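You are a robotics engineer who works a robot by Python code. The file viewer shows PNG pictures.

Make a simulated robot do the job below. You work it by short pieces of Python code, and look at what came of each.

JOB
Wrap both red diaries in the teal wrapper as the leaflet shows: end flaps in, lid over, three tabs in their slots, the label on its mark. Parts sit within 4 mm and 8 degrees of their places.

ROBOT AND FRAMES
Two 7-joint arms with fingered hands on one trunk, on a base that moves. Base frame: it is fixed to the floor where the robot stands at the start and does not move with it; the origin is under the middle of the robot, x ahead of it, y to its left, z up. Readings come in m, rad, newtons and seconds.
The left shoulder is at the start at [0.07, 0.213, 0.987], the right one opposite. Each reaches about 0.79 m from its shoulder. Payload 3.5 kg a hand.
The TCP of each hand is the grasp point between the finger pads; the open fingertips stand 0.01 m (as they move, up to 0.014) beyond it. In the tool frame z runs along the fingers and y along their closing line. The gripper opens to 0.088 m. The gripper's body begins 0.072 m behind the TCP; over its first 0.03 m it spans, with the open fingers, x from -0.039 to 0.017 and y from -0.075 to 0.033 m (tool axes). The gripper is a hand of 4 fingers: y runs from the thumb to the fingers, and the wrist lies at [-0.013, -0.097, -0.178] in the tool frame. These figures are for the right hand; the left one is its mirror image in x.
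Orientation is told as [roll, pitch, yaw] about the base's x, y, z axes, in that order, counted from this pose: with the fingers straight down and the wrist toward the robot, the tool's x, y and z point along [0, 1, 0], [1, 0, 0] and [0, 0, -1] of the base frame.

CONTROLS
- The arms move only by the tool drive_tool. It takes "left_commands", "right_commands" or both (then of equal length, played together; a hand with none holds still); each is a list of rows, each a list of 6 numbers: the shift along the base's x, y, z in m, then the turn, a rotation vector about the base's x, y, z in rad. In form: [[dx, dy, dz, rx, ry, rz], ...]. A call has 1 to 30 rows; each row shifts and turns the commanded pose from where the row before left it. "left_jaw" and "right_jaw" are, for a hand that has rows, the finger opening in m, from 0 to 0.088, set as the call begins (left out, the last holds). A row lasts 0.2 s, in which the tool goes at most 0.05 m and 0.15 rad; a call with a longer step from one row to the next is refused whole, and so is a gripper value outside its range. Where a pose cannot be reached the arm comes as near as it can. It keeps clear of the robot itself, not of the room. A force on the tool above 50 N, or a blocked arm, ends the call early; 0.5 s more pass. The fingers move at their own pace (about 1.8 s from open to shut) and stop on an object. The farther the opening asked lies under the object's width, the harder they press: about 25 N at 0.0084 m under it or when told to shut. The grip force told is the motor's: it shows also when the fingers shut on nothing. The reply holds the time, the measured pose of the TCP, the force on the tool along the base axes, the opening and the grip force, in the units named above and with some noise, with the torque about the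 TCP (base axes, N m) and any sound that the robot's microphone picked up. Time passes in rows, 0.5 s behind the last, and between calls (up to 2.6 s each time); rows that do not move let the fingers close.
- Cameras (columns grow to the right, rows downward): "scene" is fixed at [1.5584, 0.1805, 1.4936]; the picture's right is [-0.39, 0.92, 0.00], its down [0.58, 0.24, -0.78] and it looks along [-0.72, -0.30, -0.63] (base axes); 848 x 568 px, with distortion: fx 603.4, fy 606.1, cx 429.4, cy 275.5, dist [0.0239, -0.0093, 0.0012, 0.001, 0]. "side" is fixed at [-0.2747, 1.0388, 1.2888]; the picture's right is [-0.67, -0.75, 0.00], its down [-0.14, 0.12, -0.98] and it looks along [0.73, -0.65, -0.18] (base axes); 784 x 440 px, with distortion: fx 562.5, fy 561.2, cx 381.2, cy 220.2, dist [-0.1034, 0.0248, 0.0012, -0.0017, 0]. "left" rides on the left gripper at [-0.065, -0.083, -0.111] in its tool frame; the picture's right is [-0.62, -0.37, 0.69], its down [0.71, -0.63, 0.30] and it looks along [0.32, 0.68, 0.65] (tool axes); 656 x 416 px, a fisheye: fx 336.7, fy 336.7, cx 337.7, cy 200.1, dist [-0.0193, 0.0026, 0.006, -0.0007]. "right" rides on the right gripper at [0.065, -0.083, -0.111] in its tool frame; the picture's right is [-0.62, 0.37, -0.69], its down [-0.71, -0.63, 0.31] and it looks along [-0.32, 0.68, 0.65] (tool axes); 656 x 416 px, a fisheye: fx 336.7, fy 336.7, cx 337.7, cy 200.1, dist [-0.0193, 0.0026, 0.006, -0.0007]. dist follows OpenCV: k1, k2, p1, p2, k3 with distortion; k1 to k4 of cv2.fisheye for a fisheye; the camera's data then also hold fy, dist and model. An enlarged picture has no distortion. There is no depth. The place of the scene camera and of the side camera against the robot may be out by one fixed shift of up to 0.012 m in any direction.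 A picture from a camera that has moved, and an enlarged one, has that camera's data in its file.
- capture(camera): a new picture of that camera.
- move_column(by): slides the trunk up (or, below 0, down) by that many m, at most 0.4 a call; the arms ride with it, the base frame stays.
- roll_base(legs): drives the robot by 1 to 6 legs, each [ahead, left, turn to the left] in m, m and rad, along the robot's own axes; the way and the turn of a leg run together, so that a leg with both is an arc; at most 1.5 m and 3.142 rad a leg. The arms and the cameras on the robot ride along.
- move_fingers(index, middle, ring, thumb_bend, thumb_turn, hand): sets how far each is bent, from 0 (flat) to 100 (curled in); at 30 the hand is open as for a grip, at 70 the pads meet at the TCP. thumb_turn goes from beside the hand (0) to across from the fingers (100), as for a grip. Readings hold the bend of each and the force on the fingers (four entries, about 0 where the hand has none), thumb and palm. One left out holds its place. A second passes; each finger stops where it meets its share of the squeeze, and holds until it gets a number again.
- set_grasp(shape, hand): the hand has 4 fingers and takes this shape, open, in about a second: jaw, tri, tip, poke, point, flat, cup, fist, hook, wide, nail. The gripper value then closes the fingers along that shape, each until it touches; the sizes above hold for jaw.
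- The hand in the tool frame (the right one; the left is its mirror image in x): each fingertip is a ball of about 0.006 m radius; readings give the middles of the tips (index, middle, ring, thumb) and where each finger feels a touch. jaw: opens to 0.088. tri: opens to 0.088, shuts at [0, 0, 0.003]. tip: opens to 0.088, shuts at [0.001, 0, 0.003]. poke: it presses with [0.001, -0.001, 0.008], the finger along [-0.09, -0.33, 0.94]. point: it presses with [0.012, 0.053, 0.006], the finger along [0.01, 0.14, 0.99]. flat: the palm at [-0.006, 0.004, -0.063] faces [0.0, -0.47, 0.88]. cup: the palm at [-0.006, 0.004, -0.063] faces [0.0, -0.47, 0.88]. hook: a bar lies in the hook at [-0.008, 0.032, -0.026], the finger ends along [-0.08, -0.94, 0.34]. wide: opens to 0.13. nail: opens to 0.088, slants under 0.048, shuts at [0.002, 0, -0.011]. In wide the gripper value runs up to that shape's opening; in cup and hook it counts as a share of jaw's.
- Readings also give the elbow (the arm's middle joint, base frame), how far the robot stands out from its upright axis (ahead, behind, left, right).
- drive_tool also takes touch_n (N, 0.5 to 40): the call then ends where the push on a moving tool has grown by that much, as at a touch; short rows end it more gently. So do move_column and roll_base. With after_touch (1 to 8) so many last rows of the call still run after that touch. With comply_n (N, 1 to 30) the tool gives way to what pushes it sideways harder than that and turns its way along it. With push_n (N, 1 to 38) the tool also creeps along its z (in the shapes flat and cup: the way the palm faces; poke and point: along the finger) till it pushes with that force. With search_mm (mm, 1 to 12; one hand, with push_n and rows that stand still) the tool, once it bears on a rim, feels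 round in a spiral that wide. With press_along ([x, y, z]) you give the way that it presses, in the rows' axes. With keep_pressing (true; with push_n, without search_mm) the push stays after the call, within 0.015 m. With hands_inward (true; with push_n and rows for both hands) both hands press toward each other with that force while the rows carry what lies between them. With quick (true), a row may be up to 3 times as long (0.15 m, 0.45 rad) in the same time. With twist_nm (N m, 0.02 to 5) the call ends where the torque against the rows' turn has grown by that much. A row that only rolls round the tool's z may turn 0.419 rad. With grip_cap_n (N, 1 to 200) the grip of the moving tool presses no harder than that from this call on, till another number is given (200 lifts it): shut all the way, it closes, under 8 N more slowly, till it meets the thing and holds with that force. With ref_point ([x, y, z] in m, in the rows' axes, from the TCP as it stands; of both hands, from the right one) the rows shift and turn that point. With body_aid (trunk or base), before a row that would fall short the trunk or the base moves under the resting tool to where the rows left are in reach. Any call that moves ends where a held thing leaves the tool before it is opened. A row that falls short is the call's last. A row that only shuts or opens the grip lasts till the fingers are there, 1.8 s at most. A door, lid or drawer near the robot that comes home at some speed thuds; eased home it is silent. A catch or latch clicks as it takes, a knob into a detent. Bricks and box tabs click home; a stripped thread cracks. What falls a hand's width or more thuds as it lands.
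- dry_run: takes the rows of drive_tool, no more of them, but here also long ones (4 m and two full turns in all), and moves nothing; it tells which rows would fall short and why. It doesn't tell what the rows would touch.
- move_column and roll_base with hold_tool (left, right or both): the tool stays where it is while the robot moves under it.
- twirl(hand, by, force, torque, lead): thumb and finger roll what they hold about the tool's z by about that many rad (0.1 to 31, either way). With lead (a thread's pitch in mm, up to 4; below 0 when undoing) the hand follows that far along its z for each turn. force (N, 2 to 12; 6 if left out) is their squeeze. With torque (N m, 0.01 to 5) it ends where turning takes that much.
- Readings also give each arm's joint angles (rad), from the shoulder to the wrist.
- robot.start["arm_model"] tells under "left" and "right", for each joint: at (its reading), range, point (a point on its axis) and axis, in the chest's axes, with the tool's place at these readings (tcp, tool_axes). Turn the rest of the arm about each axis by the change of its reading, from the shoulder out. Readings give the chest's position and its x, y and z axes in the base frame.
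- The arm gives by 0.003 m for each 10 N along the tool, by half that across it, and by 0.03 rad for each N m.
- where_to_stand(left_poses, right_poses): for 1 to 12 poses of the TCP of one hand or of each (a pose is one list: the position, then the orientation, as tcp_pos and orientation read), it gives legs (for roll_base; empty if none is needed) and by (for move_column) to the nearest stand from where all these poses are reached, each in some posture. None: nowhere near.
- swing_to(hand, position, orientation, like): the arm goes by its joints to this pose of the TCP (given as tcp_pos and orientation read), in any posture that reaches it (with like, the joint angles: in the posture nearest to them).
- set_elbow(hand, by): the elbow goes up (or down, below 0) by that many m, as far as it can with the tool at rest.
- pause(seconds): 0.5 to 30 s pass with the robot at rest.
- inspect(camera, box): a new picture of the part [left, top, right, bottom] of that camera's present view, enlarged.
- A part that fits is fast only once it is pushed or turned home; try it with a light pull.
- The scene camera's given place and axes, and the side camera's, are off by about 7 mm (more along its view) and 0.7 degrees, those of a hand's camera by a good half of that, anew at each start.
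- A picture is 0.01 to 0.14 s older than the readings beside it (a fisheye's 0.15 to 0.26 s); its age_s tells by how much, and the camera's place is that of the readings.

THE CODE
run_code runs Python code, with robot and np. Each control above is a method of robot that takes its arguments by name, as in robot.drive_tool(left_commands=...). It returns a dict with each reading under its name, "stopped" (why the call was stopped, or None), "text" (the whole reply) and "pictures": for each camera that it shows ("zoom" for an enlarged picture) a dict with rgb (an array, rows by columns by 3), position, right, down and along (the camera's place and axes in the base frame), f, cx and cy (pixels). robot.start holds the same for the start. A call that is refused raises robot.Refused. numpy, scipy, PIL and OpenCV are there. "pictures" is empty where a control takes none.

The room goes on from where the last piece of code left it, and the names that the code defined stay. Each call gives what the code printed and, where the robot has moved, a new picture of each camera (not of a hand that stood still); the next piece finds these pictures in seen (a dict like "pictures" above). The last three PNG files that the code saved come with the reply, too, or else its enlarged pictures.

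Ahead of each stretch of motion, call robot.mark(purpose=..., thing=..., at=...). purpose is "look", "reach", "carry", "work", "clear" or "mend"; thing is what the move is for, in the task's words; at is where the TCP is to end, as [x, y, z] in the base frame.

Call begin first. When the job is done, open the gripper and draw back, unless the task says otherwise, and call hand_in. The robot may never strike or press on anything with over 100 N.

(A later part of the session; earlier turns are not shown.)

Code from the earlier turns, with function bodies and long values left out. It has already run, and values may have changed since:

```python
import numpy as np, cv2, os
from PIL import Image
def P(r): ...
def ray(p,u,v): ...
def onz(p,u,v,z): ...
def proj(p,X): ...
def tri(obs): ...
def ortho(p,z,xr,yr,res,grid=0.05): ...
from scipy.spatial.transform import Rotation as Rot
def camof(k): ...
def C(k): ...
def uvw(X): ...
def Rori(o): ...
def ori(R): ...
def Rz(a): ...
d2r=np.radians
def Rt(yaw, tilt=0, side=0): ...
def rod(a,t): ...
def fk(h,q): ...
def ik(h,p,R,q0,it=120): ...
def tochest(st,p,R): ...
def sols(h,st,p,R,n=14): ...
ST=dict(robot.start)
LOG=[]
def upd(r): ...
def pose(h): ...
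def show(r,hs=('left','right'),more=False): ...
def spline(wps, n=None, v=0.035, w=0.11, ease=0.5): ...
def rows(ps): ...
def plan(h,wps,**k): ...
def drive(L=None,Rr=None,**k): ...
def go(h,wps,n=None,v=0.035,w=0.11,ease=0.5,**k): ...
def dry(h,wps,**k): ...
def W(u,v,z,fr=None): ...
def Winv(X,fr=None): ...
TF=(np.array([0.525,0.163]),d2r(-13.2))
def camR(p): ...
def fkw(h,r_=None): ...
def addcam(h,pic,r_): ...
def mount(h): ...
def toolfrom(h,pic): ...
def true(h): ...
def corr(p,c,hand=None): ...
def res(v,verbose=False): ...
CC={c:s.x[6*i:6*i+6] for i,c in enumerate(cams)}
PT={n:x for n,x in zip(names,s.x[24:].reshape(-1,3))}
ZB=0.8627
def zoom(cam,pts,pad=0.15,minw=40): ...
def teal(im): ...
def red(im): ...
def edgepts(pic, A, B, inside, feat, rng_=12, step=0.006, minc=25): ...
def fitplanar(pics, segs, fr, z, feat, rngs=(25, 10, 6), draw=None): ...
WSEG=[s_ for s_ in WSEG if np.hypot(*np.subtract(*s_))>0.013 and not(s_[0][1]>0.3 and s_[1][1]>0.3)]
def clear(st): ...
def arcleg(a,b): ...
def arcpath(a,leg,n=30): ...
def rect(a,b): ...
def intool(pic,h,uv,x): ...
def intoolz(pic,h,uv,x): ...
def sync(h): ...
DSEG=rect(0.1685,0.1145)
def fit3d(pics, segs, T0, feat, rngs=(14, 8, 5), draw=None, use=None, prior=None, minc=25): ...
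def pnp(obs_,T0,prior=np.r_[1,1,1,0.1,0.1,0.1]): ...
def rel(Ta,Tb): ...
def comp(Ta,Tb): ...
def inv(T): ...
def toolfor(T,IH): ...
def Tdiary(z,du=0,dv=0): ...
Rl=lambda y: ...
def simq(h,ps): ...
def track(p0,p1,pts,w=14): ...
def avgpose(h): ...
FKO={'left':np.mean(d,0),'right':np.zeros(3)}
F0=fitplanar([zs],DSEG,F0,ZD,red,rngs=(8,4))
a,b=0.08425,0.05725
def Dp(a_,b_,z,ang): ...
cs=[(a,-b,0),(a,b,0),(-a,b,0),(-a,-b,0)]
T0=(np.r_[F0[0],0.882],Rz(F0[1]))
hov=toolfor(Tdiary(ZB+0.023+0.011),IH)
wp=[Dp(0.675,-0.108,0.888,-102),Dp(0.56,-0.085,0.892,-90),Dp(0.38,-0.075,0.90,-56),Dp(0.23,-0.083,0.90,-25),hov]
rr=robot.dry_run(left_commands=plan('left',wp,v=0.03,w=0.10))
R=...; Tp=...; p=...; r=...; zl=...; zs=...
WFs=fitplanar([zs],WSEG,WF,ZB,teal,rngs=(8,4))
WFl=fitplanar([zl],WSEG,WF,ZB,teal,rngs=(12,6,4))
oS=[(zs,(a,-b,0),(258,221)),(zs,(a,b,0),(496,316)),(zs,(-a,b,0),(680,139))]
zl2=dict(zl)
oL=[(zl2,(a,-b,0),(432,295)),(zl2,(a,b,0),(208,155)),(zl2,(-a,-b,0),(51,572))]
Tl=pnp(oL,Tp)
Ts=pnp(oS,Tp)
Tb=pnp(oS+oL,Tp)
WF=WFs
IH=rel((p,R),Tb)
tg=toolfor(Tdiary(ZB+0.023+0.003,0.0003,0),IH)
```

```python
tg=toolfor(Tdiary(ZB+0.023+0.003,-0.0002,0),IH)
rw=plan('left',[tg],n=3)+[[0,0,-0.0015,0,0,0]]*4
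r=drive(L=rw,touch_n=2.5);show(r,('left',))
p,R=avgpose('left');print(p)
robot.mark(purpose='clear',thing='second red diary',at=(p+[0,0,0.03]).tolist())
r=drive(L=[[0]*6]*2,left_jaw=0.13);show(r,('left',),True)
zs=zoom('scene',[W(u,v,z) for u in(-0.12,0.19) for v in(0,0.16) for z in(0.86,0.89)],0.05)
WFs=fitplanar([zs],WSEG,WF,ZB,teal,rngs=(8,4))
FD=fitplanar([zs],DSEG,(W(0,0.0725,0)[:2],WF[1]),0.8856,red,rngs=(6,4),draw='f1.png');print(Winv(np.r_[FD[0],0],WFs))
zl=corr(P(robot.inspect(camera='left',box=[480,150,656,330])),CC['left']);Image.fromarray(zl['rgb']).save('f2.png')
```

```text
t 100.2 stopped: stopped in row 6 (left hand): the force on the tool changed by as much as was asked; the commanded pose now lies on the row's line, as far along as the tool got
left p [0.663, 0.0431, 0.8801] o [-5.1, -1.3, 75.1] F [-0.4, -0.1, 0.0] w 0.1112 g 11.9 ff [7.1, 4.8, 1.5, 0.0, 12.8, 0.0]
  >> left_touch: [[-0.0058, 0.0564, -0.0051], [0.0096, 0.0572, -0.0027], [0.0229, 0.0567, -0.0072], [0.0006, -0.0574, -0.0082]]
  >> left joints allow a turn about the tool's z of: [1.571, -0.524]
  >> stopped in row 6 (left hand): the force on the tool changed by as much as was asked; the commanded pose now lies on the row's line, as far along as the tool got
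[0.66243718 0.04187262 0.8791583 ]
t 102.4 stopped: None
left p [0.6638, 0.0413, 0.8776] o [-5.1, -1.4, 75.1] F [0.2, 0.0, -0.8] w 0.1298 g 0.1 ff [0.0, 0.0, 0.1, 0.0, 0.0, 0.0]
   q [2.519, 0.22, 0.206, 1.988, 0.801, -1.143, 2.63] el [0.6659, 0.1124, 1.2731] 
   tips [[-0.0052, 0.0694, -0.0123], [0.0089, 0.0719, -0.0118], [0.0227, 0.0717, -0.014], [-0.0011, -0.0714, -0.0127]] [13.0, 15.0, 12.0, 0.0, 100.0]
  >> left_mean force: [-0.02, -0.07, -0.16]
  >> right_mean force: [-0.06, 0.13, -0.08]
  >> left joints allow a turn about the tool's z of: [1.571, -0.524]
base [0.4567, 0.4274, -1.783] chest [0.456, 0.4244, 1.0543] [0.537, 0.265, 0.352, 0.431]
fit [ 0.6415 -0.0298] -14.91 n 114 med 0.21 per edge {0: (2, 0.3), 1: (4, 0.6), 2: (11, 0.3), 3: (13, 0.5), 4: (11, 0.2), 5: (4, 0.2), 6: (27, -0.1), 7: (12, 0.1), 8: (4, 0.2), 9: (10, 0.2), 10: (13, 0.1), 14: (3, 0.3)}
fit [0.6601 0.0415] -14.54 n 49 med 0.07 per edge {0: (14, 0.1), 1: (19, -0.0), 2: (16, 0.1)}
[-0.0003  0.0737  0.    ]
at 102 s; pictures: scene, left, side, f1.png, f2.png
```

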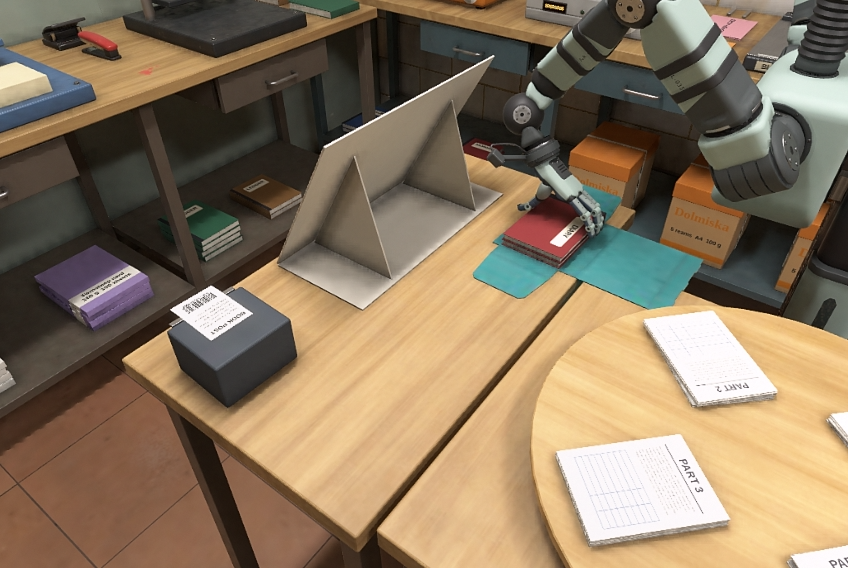

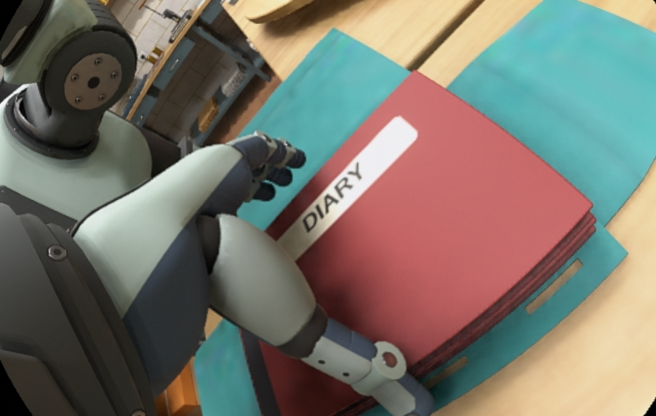

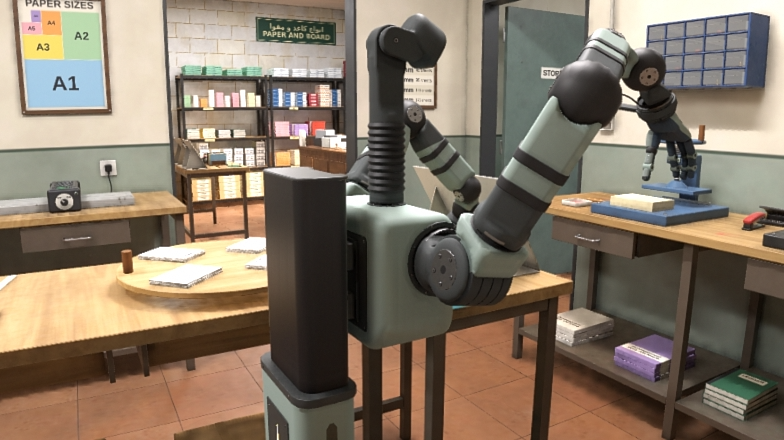

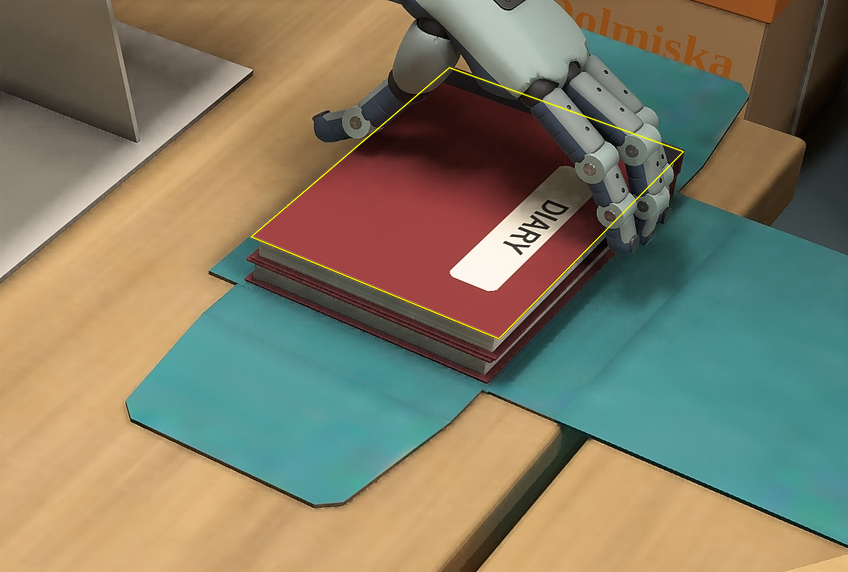

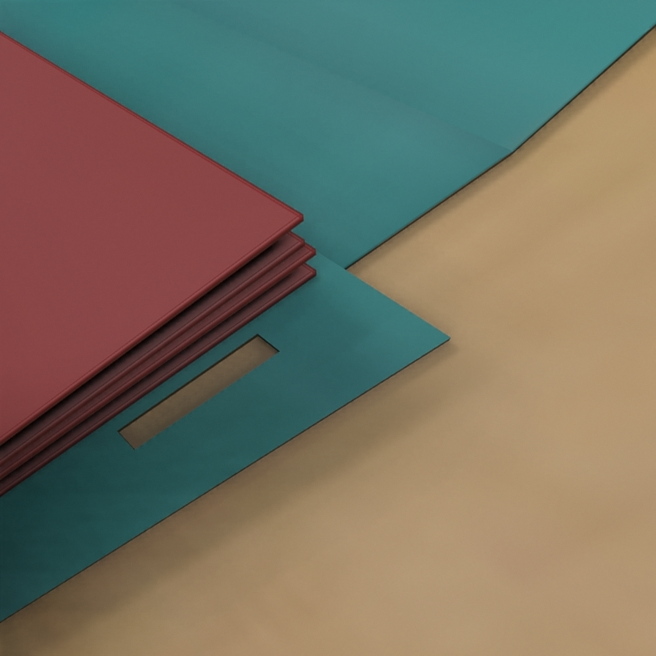

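```python
WF=WFs;wy=np.degrees(WF[1])
robot.mark(purpose='reach',thing='near end flap',at=W(-0.21,0.06,0.83).tolist())
r=upd(robot.set_grasp(shape='point',hand='right'));show(r,('right',),True)
pr,Rr_=true('right')
zz=zoom('side',[pr+Rr_@np.array(x) for x in[(0,0.07,0.02),(0,-0.12,-0.22),(0.09,-0.1,-0.12),(-0.05,0,0),(0,-0.08,0.02)]],0.2)
print('stand plate',Winv(PT['standNear']),Winv(PT['standFar']),'top',Winv([0.558,-0.122,1.124]),Winv([0.966,-0.219,1.125]))
print('table',Winv(W(0,0,0,TF)),Winv(W(0,-0.43,0,TF)),Winv(W(0.8,0.003,0,TF)),'table2',Winv(W(0.178,0.02,0,TF)),Winv(W(0.178,0.2,0,TF)))
print('robot',Winv([0.4567,0.4274,0]))
```

```text
t 104.0 stopped: None
right p [0.1072, 0.0186, 1.1811] o [0.0, 0.2, -102.2] F [-0.3, 0.2, 0.0] w 0.0 g 0.0 ff [0.0, 0.0, 0.0, 0.1, 0.1, 0.0]
   q [2.969, 0.559, 0.761, 1.55, 1.236, -0.625, -0.731] el [0.0825, 0.3712, 1.3107] 
   tips [[0.0125, 0.0543, -0.0005], [-0.0081, -0.0057, -0.0432], [-0.0214, -0.0086, -0.0497], [0.0156, 0.0281, -0.0234]] [28.0, 96.0, 97.0, 98.0, 59.0]
base [0.4567, 0.4274, -1.783] chest [0.456, 0.4245, 1.0543] [0.534, 0.265, 0.352, 0.431]
stand plate [-0.0579 -0.071   0.8646] [ 0.3597 -0.06    0.864 ] top [-0.0569 -0.1106  1.124 ] [ 0.3623 -0.0994  1.125 ]
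table [-0.1622  0.1563  0.    ] [-0.1493 -0.2735  0.    ] [0.6374 0.1832 0.    ] table2 [0.0152 0.1816 0.    ] [0.0098 0.3615 0.    ]
robot [-0.2962  0.3942  0.    ]
at 104 s; pictures: scene, right, side, 258_zoom.png
```

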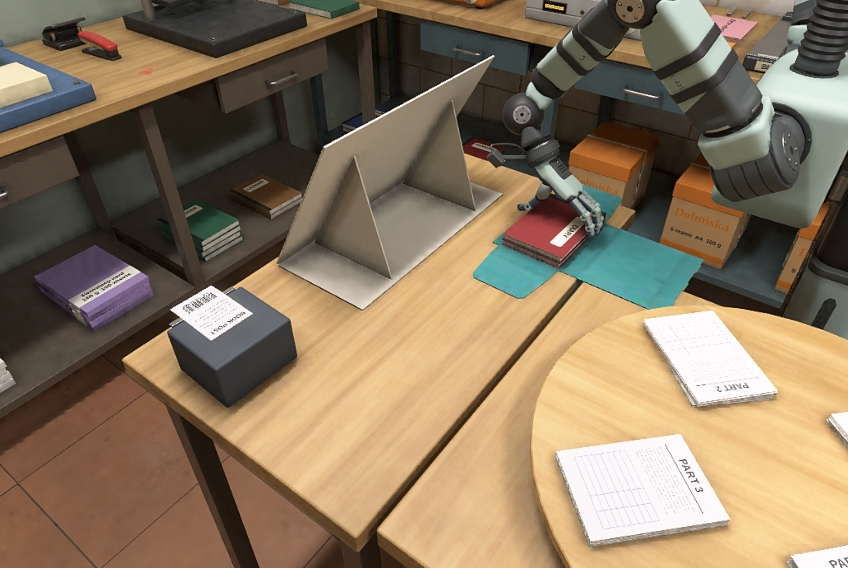

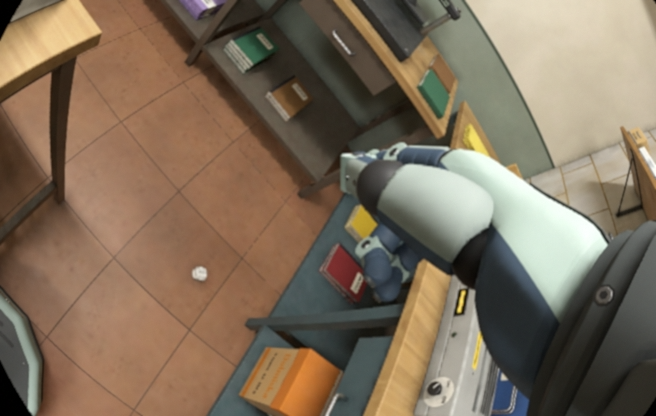

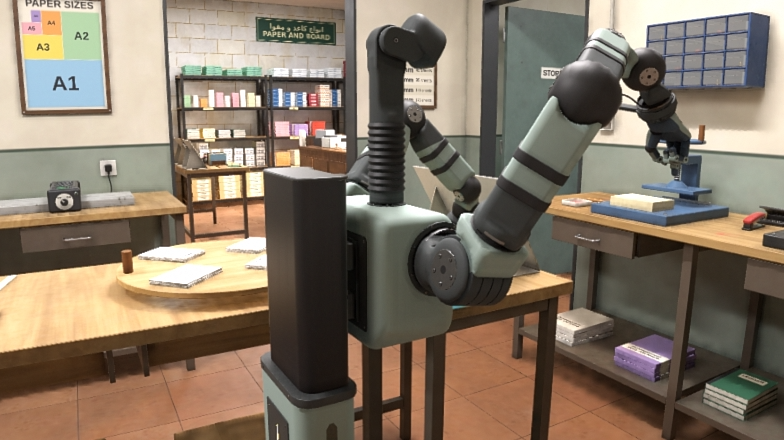

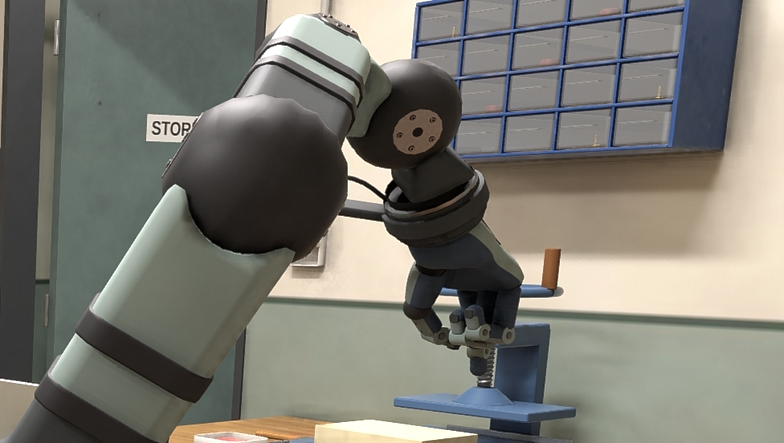

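```python
def Rw(yaw,tilt=0,side=0):return Rt(np.degrees(WF[1])+yaw,tilt,side)
def at(tip,X,R):return (np.array(X)-R@np.array(tip),R)
TIPR=np.array([0.0125,0.0543,-0.0005])
VR=0.055
def nearpath():
    out=[];H1=np.array([-0.0885,0.862]);yw=-12
    for th,s_,tl in[(0,0.032,35),(15,0.030,35),(30,0.027,35),(46,0.022,34)]:
        al=d2r(tl+8);d=np.array([np.sin(al),-np.cos(al)]);n=np.array([np.cos(al),np.sin(al)])
        E=H1+0.101*np.array([-np.cos(d2r(th)),np.sin(d2r(th))]);c=E-0.007*n+s_*d
        out.append((c,tl))
    for th,tl in[(60,33),(75,32),(90,30)]:
        e=np.array([-np.cos(d2r(th)),np.sin(d2r(th))]);nn=np.array([-np.sin(d2r(th)),-np.cos(d2r(th))]);out.append((H1+0.079*e+0.0068*nn,tl))
    H2=np.array([-0.088,0.888])
    for ph,tl in[(70,28),(50,26),(30,24),(15,22),(6,21)]:
        e=np.array([np.cos(d2r(ph)),np.sin(d2r(ph))]);nn=np.array([-e[1],e[0]]);out.append((H2+0.051*e+0.0068*nn,tl))
    return [at(TIPR,W(c[0],VR,c[1]),Rw(yw,tl)) for c,tl in out],out
NP,o_=nearpath();print([(c.round(3).tolist(),t) for c,t in o_])
pre=at(TIPR,W(-0.225,VR,0.86),Rw(-12,35))
mid=at(TIPR,W(-0.36,-0.02,1.0),Rw(-45,20))
pr,Rr_=sync('right')
wpR=[mid,pre,NP[0]]
dry('right',wpR+NP[1:],v=0.2,w=0.5,ease=0)
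for q,e,pts in simq('right',spline([(pr,Rr_)]+wpR,n=8)+NP):print(q.round(2),round(e,4),Winv(pts[3]),Winv(pts[5]))
```

```text
[([-0.173, 0.834], 35), ([-0.171, 0.861], 35), ([-0.163, 0.888], 35), ([-0.149, 0.914], 34), ([-0.134, 0.927], 33), ([-0.116, 0.937], 32), ([-0.095, 0.941], 30), ([-0.077, 0.938], 28), ([-0.06, 0.931], 26), ([-0.047, 0.919], 24), ([-0.04, 0.908], 22), ([-0.038, 0.9], 21)]
right hand would fall short: row 2, 3, 4, 5 (row 2: joint 4 at its end (1 is at the shoulder); short by 0.05 m and 0.157 rad; another posture of the arm reaches the last pose; with body_aid the robot looks for a place from which the rows are in reach)
right fingertips at the last pose, as now bent (base frame): [[0.62, 0.033, 0.899], [0.547, 0.047, 0.918], [0.537, 0.038, 0.923], [0.593, 0.051, 0.911]]
[ 2.96  0.55  0.75  1.53  1.24 -0.63 -0.75] 0.0001 [-0.6396  0.24    1.3083] [-0.5487  0.0064  1.3616]
[ 2.97  0.75  0.88  1.81  1.2  -0.49 -0.67] 0.0 [-0.6869  0.2463  1.2788] [-0.547   0.033   1.3199]
[ 2.96  0.95  0.94  2.13  1.08 -0.34 -0.6 ] 0.0 [-0.7297  0.252   1.238 ] [-0.5432  0.0649  1.2603]
[ 2.9   1.13  0.94  2.42  0.91 -0.15 -0.64] 0.0 [-0.7591  0.2488  1.1929] [-0.5353  0.0921  1.1886]
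[ 2.61  1.21  0.95  2.51  0.67  0.03 -0.92] 0.0163 [-0.769   0.2223  1.1541] [-0.5233  0.086   1.1184]
[ 2.1   1.22  1.    2.51  0.31  0.17 -1.38] 0.0178 [-0.7677  0.1853  1.104 ] [-0.5057  0.0777  1.0306]
[ 1.76  1.07  0.92  2.48 -0.06  0.23 -1.8 ] 0.0 [-0.7449  0.1397  1.0682] [-0.4757  0.088   0.9585]
[ 1.57  0.87  0.92  2.34 -0.23  0.17 -1.97] 0.0 [-0.7046  0.0949  1.0368] [-0.4394  0.0791  0.9112]
[ 1.48  0.69  0.96  2.25 -0.28  0.26 -1.97] 0.0001 [-0.6639  0.066   1.0168] [-0.3987  0.0774  0.8923]
[ 1.48  0.69  0.96  2.25 -0.28  0.26 -1.97] 0.0001 [-0.6639  0.066   1.0168] [-0.3987  0.0774  0.8923]
[ 1.56  0.7   0.99  2.3  -0.23  0.29 -1.89] 0.0 [-0.666   0.0651  1.0367] [-0.3966  0.0774  0.9198]
[ 1.64  0.69  1.02  2.33 -0.17  0.33 -1.79] 0.0 [-0.6612  0.0614  1.0566] [-0.3885  0.0773  0.9464]
[ 1.74  0.64  1.07  2.35 -0.09  0.36 -1.64] 0.0 [-0.6481  0.0554  1.083 ] [-0.374   0.0771  0.976 ]
[ 1.8   0.57  1.11  2.33 -0.03  0.39 -1.52] 0.0 [-0.6312  0.0492  1.101 ] [-0.3576  0.0769  0.9933]
[ 1.85  0.5   1.14  2.3   0.02  0.41 -1.42] 0.0 [-0.6102  0.0433  1.1165] [-0.3381  0.0766  1.0067]
[ 1.89  0.41  1.18  2.25  0.09  0.41 -1.3 ] 0.0 [-0.5848  0.039   1.1333] [-0.3153  0.0761  1.0189]
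[ 1.92  0.33  1.2   2.2   0.14  0.41 -1.22] 0.0 [-0.561   0.036   1.1428] [-0.2942  0.0755  1.0237]
[ 1.93  0.25  1.21  2.14  0.19  0.4  -1.16] 0.0 [-0.5388  0.034   1.1478] [-0.2746  0.0748  1.0244]
[ 1.93  0.19  1.21  2.09  0.22  0.39 -1.13] 0.0 [-0.5196  0.0324  1.1477] [-0.2581  0.0741  1.0198]
[ 1.93  0.14  1.21  2.05  0.25  0.38 -1.1 ] 0.0 [-0.5069  0.0319  1.1474] [-0.2478  0.0734  1.0155]
[ 1.92  0.12  1.2   2.04  0.26  0.37 -1.1 ] 0.0001 [-0.5011  0.0314  1.1458] [-0.2435  0.073   1.0114]
at 104 s; pictures: scene, side
```

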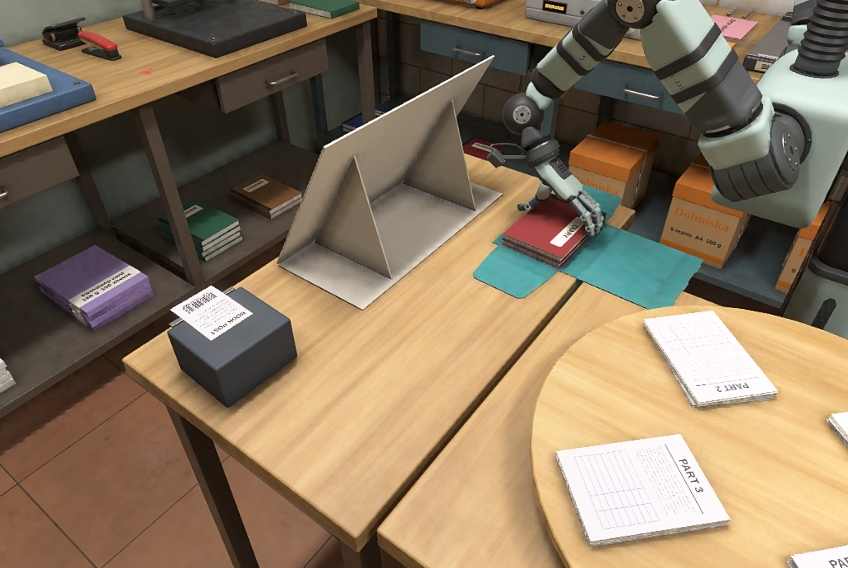

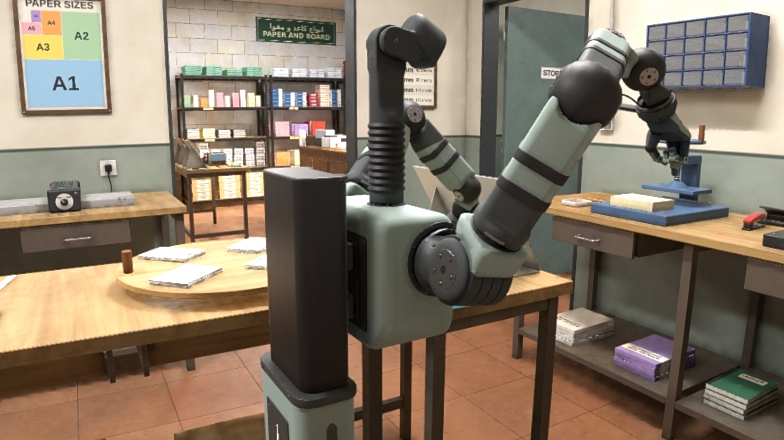

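```python
mid=at(TIPR,W(-0.35,-0.12,1.0),Rw(-48,18));mid2=at(TIPR,W(-0.26,-0.01,0.89),Rw(-22,31))
wpR=[mid,mid2,at(TIPR,W(-0.205,0.05,0.842),Rw(-13,35))]
rR=plan('right',wpR,v=0.04,w=0.12);print(len(rR))
pl,Rl_=avgpose('left');ST['left_tcp_pos']=pl.tolist()
HL=(W(0.042,0.072,0.902),Rw(90,1.0,0))
rL=plan('left',[(pl+[0,0,0.022],Rl_),(W(0.02,0.072,0.908),Rw(90,1,-2)),HL],n=10)
print(robot.dry_run(left_commands=rL+[[0]*6]*(len(rR)-len(rL)),right_commands=rR)['text'])
print(robot.dry_run(right_commands=rows([pose('right')]+wpR+NP))['text'])
```

```text
16
every row is in reach
left fingertips at the last pose, as now bent (base frame): [[0.723, 0.096, 0.915], [0.71, 0.1, 0.914], [0.697, 0.104, 0.917], [0.684, -0.04, 0.914]]
right fingertips at the last pose, as now bent (base frame): [[0.458, 0.071, 0.84], [0.383, 0.088, 0.842], [0.371, 0.079, 0.845], [0.429, 0.091, 0.844]]
every row is in reach
right fingertips at the last pose, as now bent (base frame): [[0.62, 0.033, 0.899], [0.547, 0.047, 0.918], [0.537, 0.038, 0.923], [0.593, 0.051, 0.911]]
at 104 s; pictures: scene, side
```

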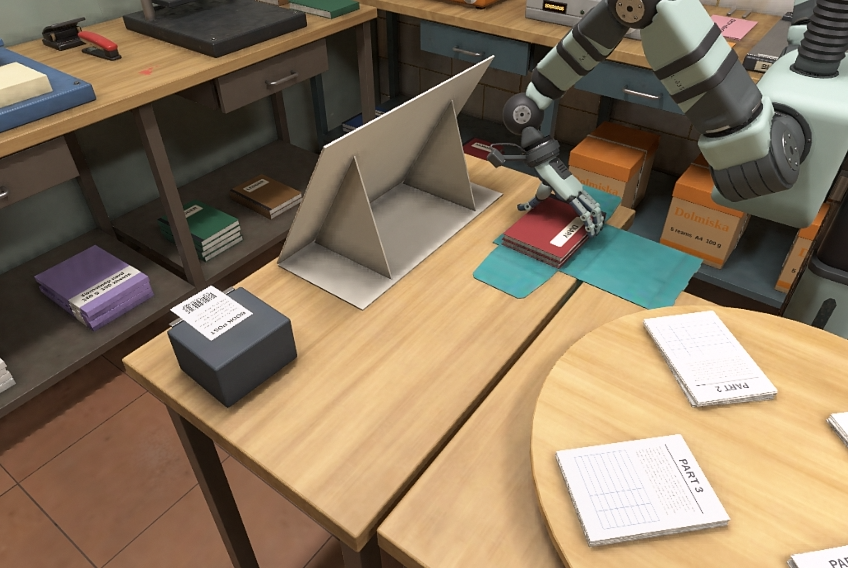

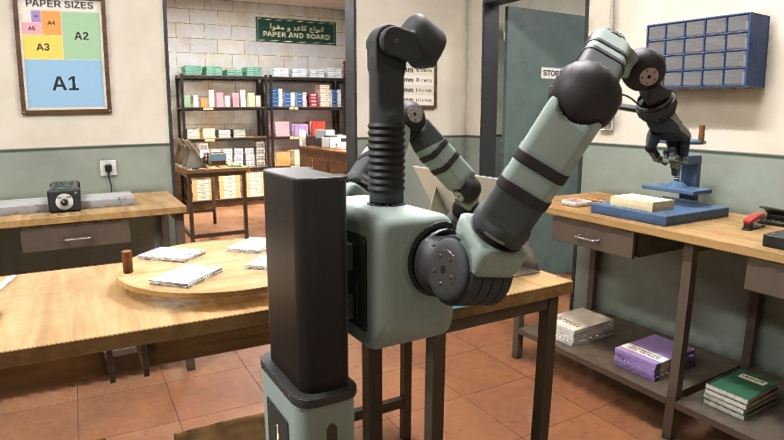

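```python
robot.mark(purpose='reach',thing='near end flap',at=wpR[-1][0].tolist())
r=go('left',[(pl+[0.003,0,0.026],Rl_)],n=3)
pl,Rl_=avgpose('left');ST['left_tcp_pos']=pl.tolist()
rL=plan('left',[HL],n=8)
r=drive(L=rL,Rr=rR,left_jaw=0.08);show(r,more=True)
r=drive(L=[[0,0,-0.002,0,0,0]]*8,touch_n=2.5);show(r,('left',))
r=drive(L=[[0,0,-0.001,0,0,0]]*2);show(r,('left',))
```

```text
t 109.3 stopped: None
left p [0.7007, 0.0295, 0.9013] o [-0.3, -1.0, 75.3] F [0.4, 0.2, 0.2] w 0.0776 g 0.1 ff [0.0, 0.1, 0.0, 0.0, 0.0, 0.0]
   q [2.588, 0.22, 0.031, 1.927, 0.813, -1.23, 2.384] el [0.6734, 0.1282, 1.2837] 
   tips [[-0.005, 0.0452, 0.0031], [0.0086, 0.0455, 0.0031], [0.0225, 0.046, -0.0005], [0.0005, -0.0461, 0.002]] [33.0, 33.0, 34.0, 37.0, 98.0]
right p [0.4114, 0.0802, 0.8095] o [0.1, -34.8, -27.9] F [0.3, 0.8, -0.3] w 0.0811 g 0.0 ff [0.0, 0.0, 0.0, 0.0, 0.0, 0.1]
   q [1.58, 0.787, 0.857, 2.307, -0.314, 0.211, -1.977] el [0.0008, 0.2247, 1.0391] 
   tips [[0.0123, 0.0526, 0.0001], [-0.0077, -0.0055, -0.0484], [-0.0213, -0.0083, -0.0523], [0.0152, 0.0264, -0.0218]] [30.0, 100.0, 100.0, 99.0, 87.0]
  >> left joints allow a turn about the tool's z of: [1.745, -0.873]
  >> right joints allow a turn about the tool's z of: [1.047, -2.094]
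base [0.4567, 0.4274, -1.783] chest [0.4552, 0.4245, 1.0532] [0.497, 0.265, 0.402, 0.481]
t 111.0 stopped: stopped in row 6 (left hand): the force on the tool changed by as much as was asked; the commanded pose now lies on the row's line, as far along as the tool got
left p [0.7005, 0.0299, 0.8949] o [-0.3, -1.0, 75.3] F [0.0, 1.6, 2.9] w 0.0812 g 0.0 ff [0.1, 1.6, 0.1, 0.0, 0.7, 0.1]
  >> left_touch: [-, [0.0087, 0.0482, 0.0096], -, [-0.0005, -0.0474, 0.0092]]
  >> left joints allow a turn about the tool's z of: [1.745, -0.698]
  >> stopped in row 6 (left hand): the force on the tool changed by as much as was asked; the commanded pose now lies on the row's line, as far along as the tool got
t 111.7 stopped: None
left p [0.7003, 0.0312, 0.8941] o [-0.4, -1.1, 75.6] F [1.0, 0.1, 6.5] w 0.0807 g 0.1 ff [0.0, 4.6, 0.0, 0.0, 1.9, 0.1]
  >> left_touch: [-, [0.0094, 0.0476, 0.0102], -, [-0.0009, -0.0466, 0.0084]]
  >> left joints allow a turn about the tool's z of: [1.745, -0.698]
at 112 s; pictures: scene, right, left, side
```

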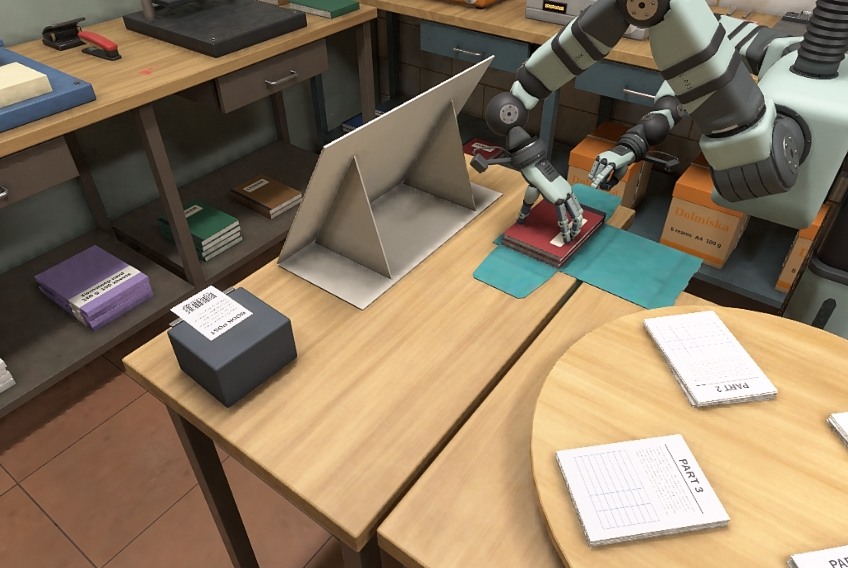

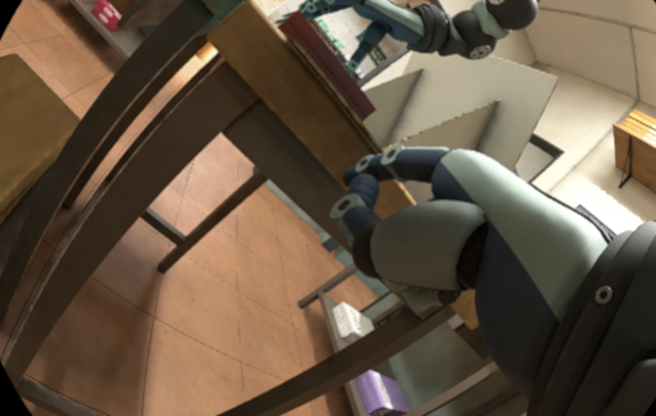

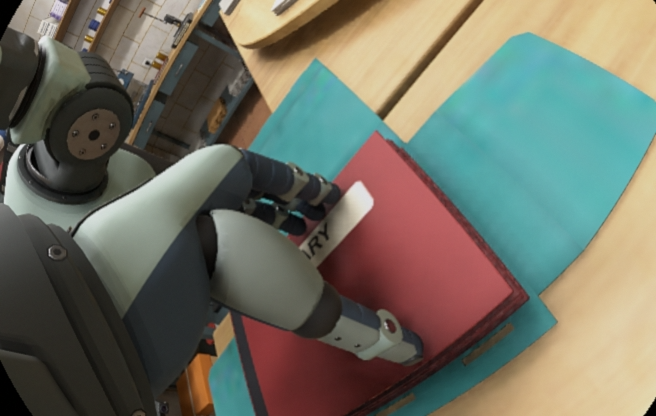

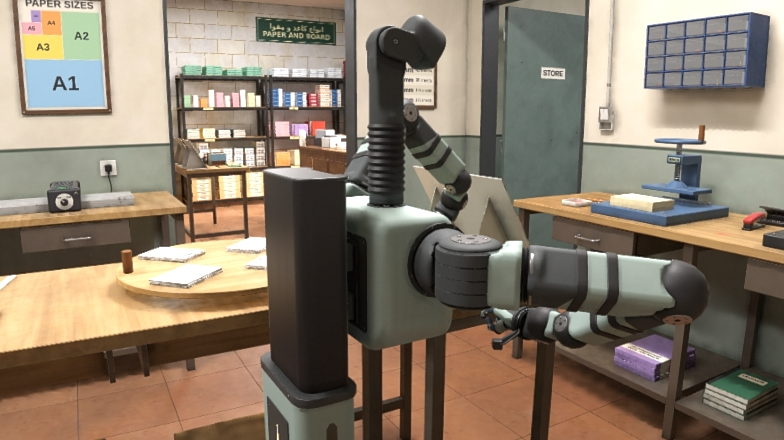

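```python
d=[np.array(r_['right_tcp_pos'])-fkw('right',r_)[0] for r_ in LOG[-3:]];FKO['right']=np.mean(d,0);print(FKO)
TIPR=np.array([0.0123,0.053,0.0]);NP,o_=nearpath()
pr,Rr_=avgpose('right');ST['right_tcp_pos']=pr.tolist();print(Winv(pr+Rr_@TIPR))
robot.mark(purpose='work',thing='near end flap',at=NP[-1][0].tolist())
r=go('right',NP[:5],v=0.014,ease=0.4);show(r,more=False)
pr,Rr_=avgpose('right');print(Winv(pr+Rr_@TIPR))
zs=zoom('scene',[W(u,v,z) for u in(-0.2,0.19) for v in(0,0.16) for z in(0.86,0.96)],0.05)
zr=corr(P(robot.inspect(camera='right',box=[150,0,480,260])),CC['right'])
```

```text
{'left': array([-0.00132107, -0.00178707, -0.00051278]), 'right': array([-0.000783  , -0.00260281,  0.00039315])}
[-0.2057  0.0493  0.8398]
t 114.8 stopped: None
left p [0.7, 0.0309, 0.8945] o [-0.4, -1.2, 75.3] F [2.0, -0.3, 7.0] w 0.0783 g 0.1 ff [0.0, 5.4, 0.0, 0.0, 2.2, 0.1]
right p [0.4821, 0.0683, 0.8972] o [0.2, -33.2, -26.8] F [-0.1, 0.0, -0.7] w 0.0811 g 0.1 ff [1.0, 0.1, 0.0, 0.0, 0.0, 0.0]
  >> left_touch: [-, [0.0085, 0.0482, 0.0102], -, [-0.0018, -0.0481, 0.0074]]
  >> right_touch: [[0.0129, 0.058, -0.0002], -, -, -]
  >> right joints allow a turn about the tool's z of: [0.524, -2.443]
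[-0.1341  0.0564  0.9266]
at 115 s; pictures: scene, right, side, 277_zoom.png, 278_zoom.png
```

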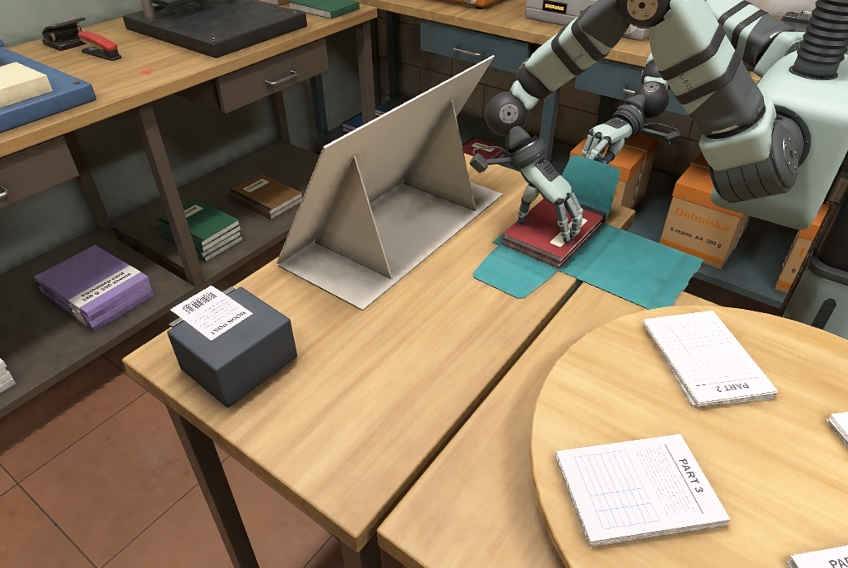

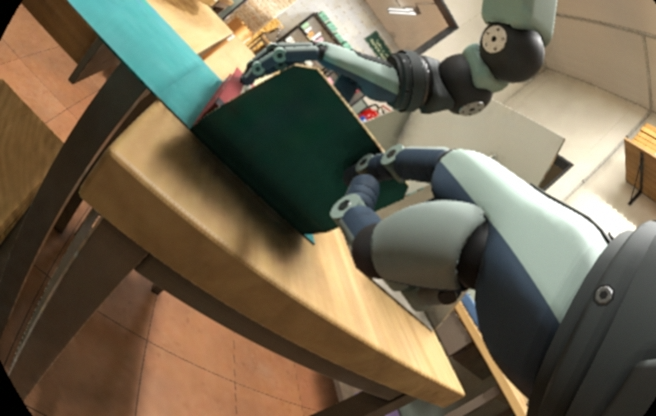

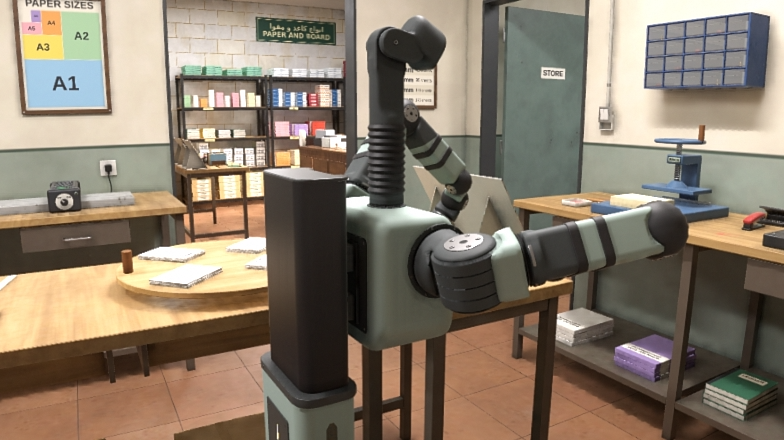

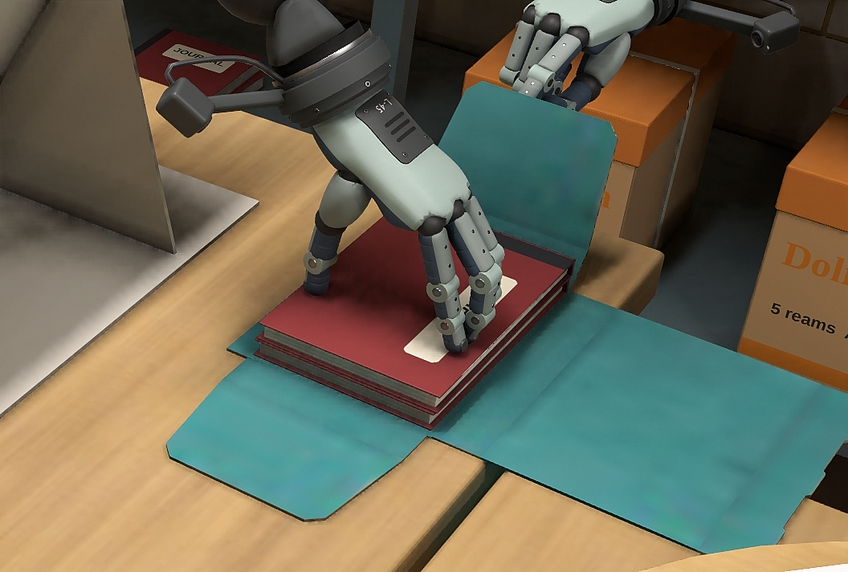

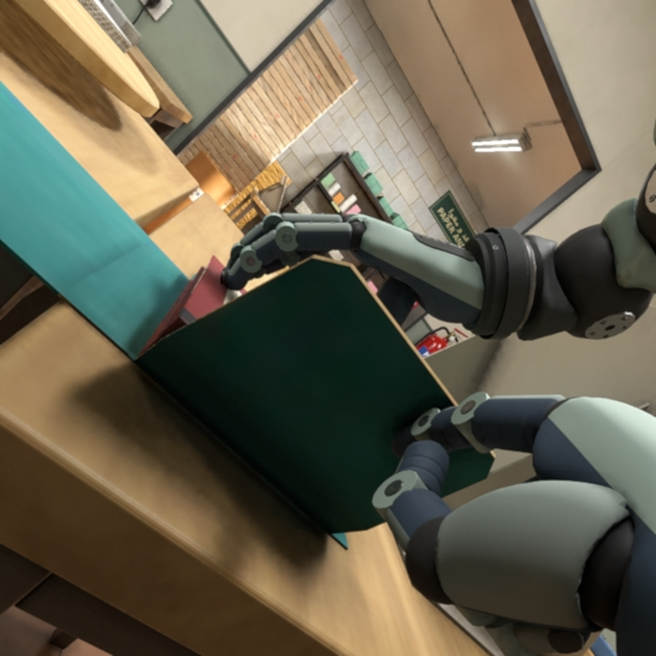

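```python
ST['right_tcp_pos']=pr.tolist()
r=go('right',NP[5:],v=0.012,ease=0.4);show(r,more=False)
pr,Rr_=avgpose('right');print(Winv(pr+Rr_@TIPR))
zs=zoom('scene',[W(u,v,z) for u in(-0.13,0.13) for v in(0,0.16) for z in(0.86,0.93)],0.05)
zr=corr(P(robot.inspect(camera='right',box=[150,0,480,260])),CC['right'])
```

```text
t 117.7 stopped: None
left p [0.7001, 0.0307, 0.8943] o [-0.3, -0.9, 75.5] F [-0.6, -1.0, 7.0] w 0.0751 g 0.0 ff [0.1, 4.1, 0.1, 0.1, 2.9, 0.0]
right p [0.5691, 0.0434, 0.8814] o [0.0, -21.3, -27.0] F [-0.1, 0.9, 0.6] w 0.0002 g 0.1 ff [1.2, 0.0, 0.1, 0.0, 0.1, 0.0]
  >> left_touch: [-, [0.0088, 0.0469, 0.0102], -, [-0.0029, -0.0477, 0.0076]]
  >> right_touch: [[0.0113, 0.0516, 0.0043], -, -, -]
  >> right joints allow a turn about the tool's z of: [1.047, -1.745]
[-0.038   0.0539  0.9011]
at 118 s; pictures: scene, right, left, side, 283_zoom.png, 284_zoom.png
```

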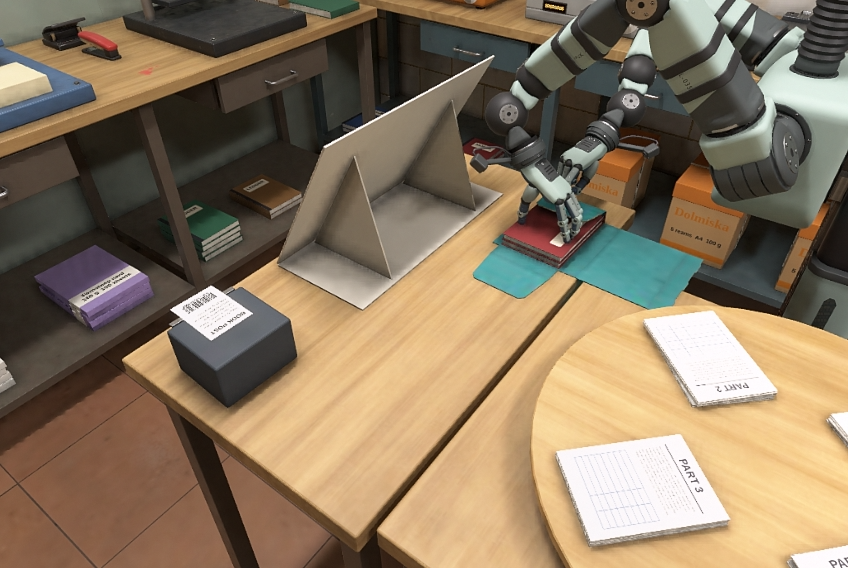

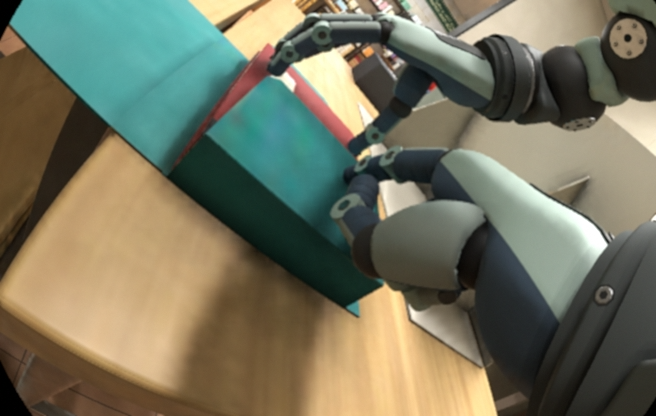

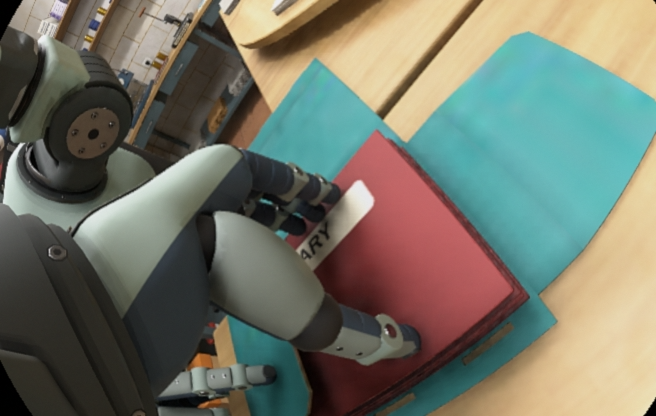

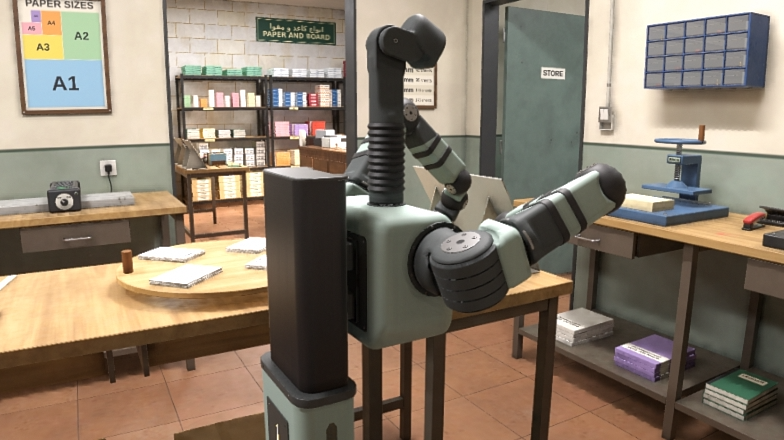

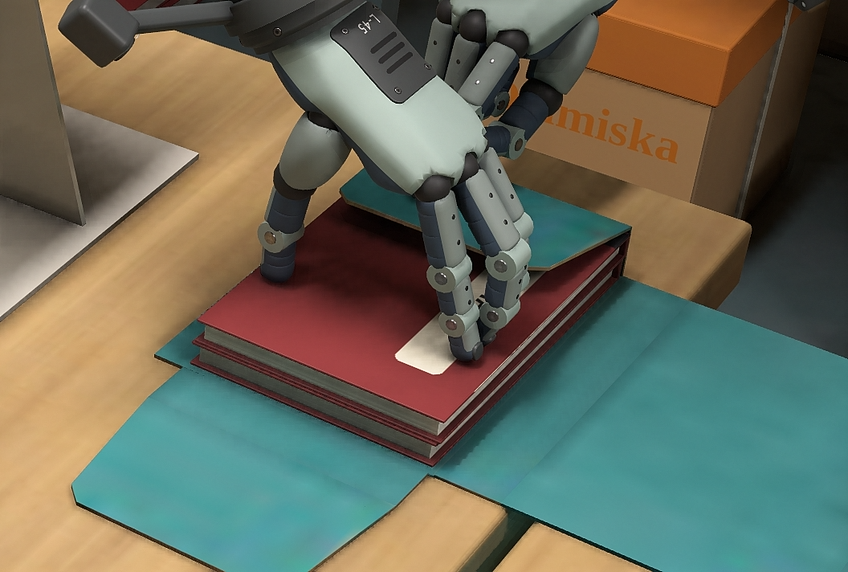

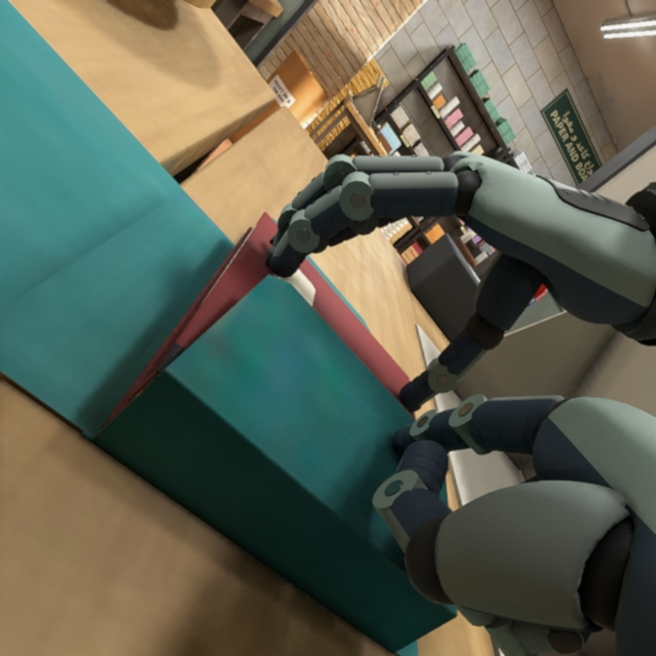

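```python
r=drive(Rr=[[0,0,-0.002,0,0,0]]*7,touch_n=4);show(r,('right',))
pr,Rr_=avgpose('right');print(Winv(pr+Rr_@TIPR))
r=drive(Rr=[[0,0,-0.001,0,0,0]]*2+[[0]*6]*2);show(r)
pr,Rr_=avgpose('right');print(Winv(pr+Rr_@TIPR))
```

```text
t 119.8 stopped: stopped in row 7 (right hand): the force on the tool changed by as much as was asked; the commanded pose now lies on the row's line, as far along as the tool got
right p [0.5694, 0.0422, 0.8728] o [0.2, -21.8, -27.2] F [-1.7, 0.8, 3.4] w 0.0002 g 0.1 ff [3.8, 0.1, 0.0, 0.0, 0.1, 0.0]
  >> left_touch: [-, [0.0086, 0.0482, 0.0102], -, [-0.0013, -0.0444, 0.0076]]
  >> right_touch: [[0.0125, 0.0515, 0.0036], -, -, -]
  >> right joints allow a turn about the tool's z of: [1.047, -1.745]
  >> stopped in row 7 (right hand): the force on the tool changed by as much as was asked; the commanded pose now lies on the row's line, as far along as the tool got
[-0.0373  0.0534  0.8929]
t 121.1 stopped: None
left p [0.7004, 0.0293, 0.8954] o [-0.3, -0.8, 75.4] F [-0.6, -0.4, 2.5] w 0.0777 g 0.1 ff [0.0, 0.3, 0.0, 0.1, 1.8, 0.0]
right p [0.5694, 0.0423, 0.8728] o [-0.2, -21.1, -27.0] F [-0.9, -0.6, 4.3] w 0.0002 g 0.1 ff [4.7, 0.0, 0.0, 0.0, 0.0, 0.0]
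  >> left_mean force: [0.03, -0.42, 1.85]
  >> left_touch: [-, -, -, [-0.0022, -0.0446, 0.009]]
  >> right_mean force: [-0.24, 0.07, 4.63]
  >> right_touch: [[0.0123, 0.0525, 0.003], -, -, -]
  >> right joints allow a turn about the tool's z of: [1.047, -1.745]
[-0.0369  0.054   0.892 ]
at 121 s; pictures: scene, right, side
```

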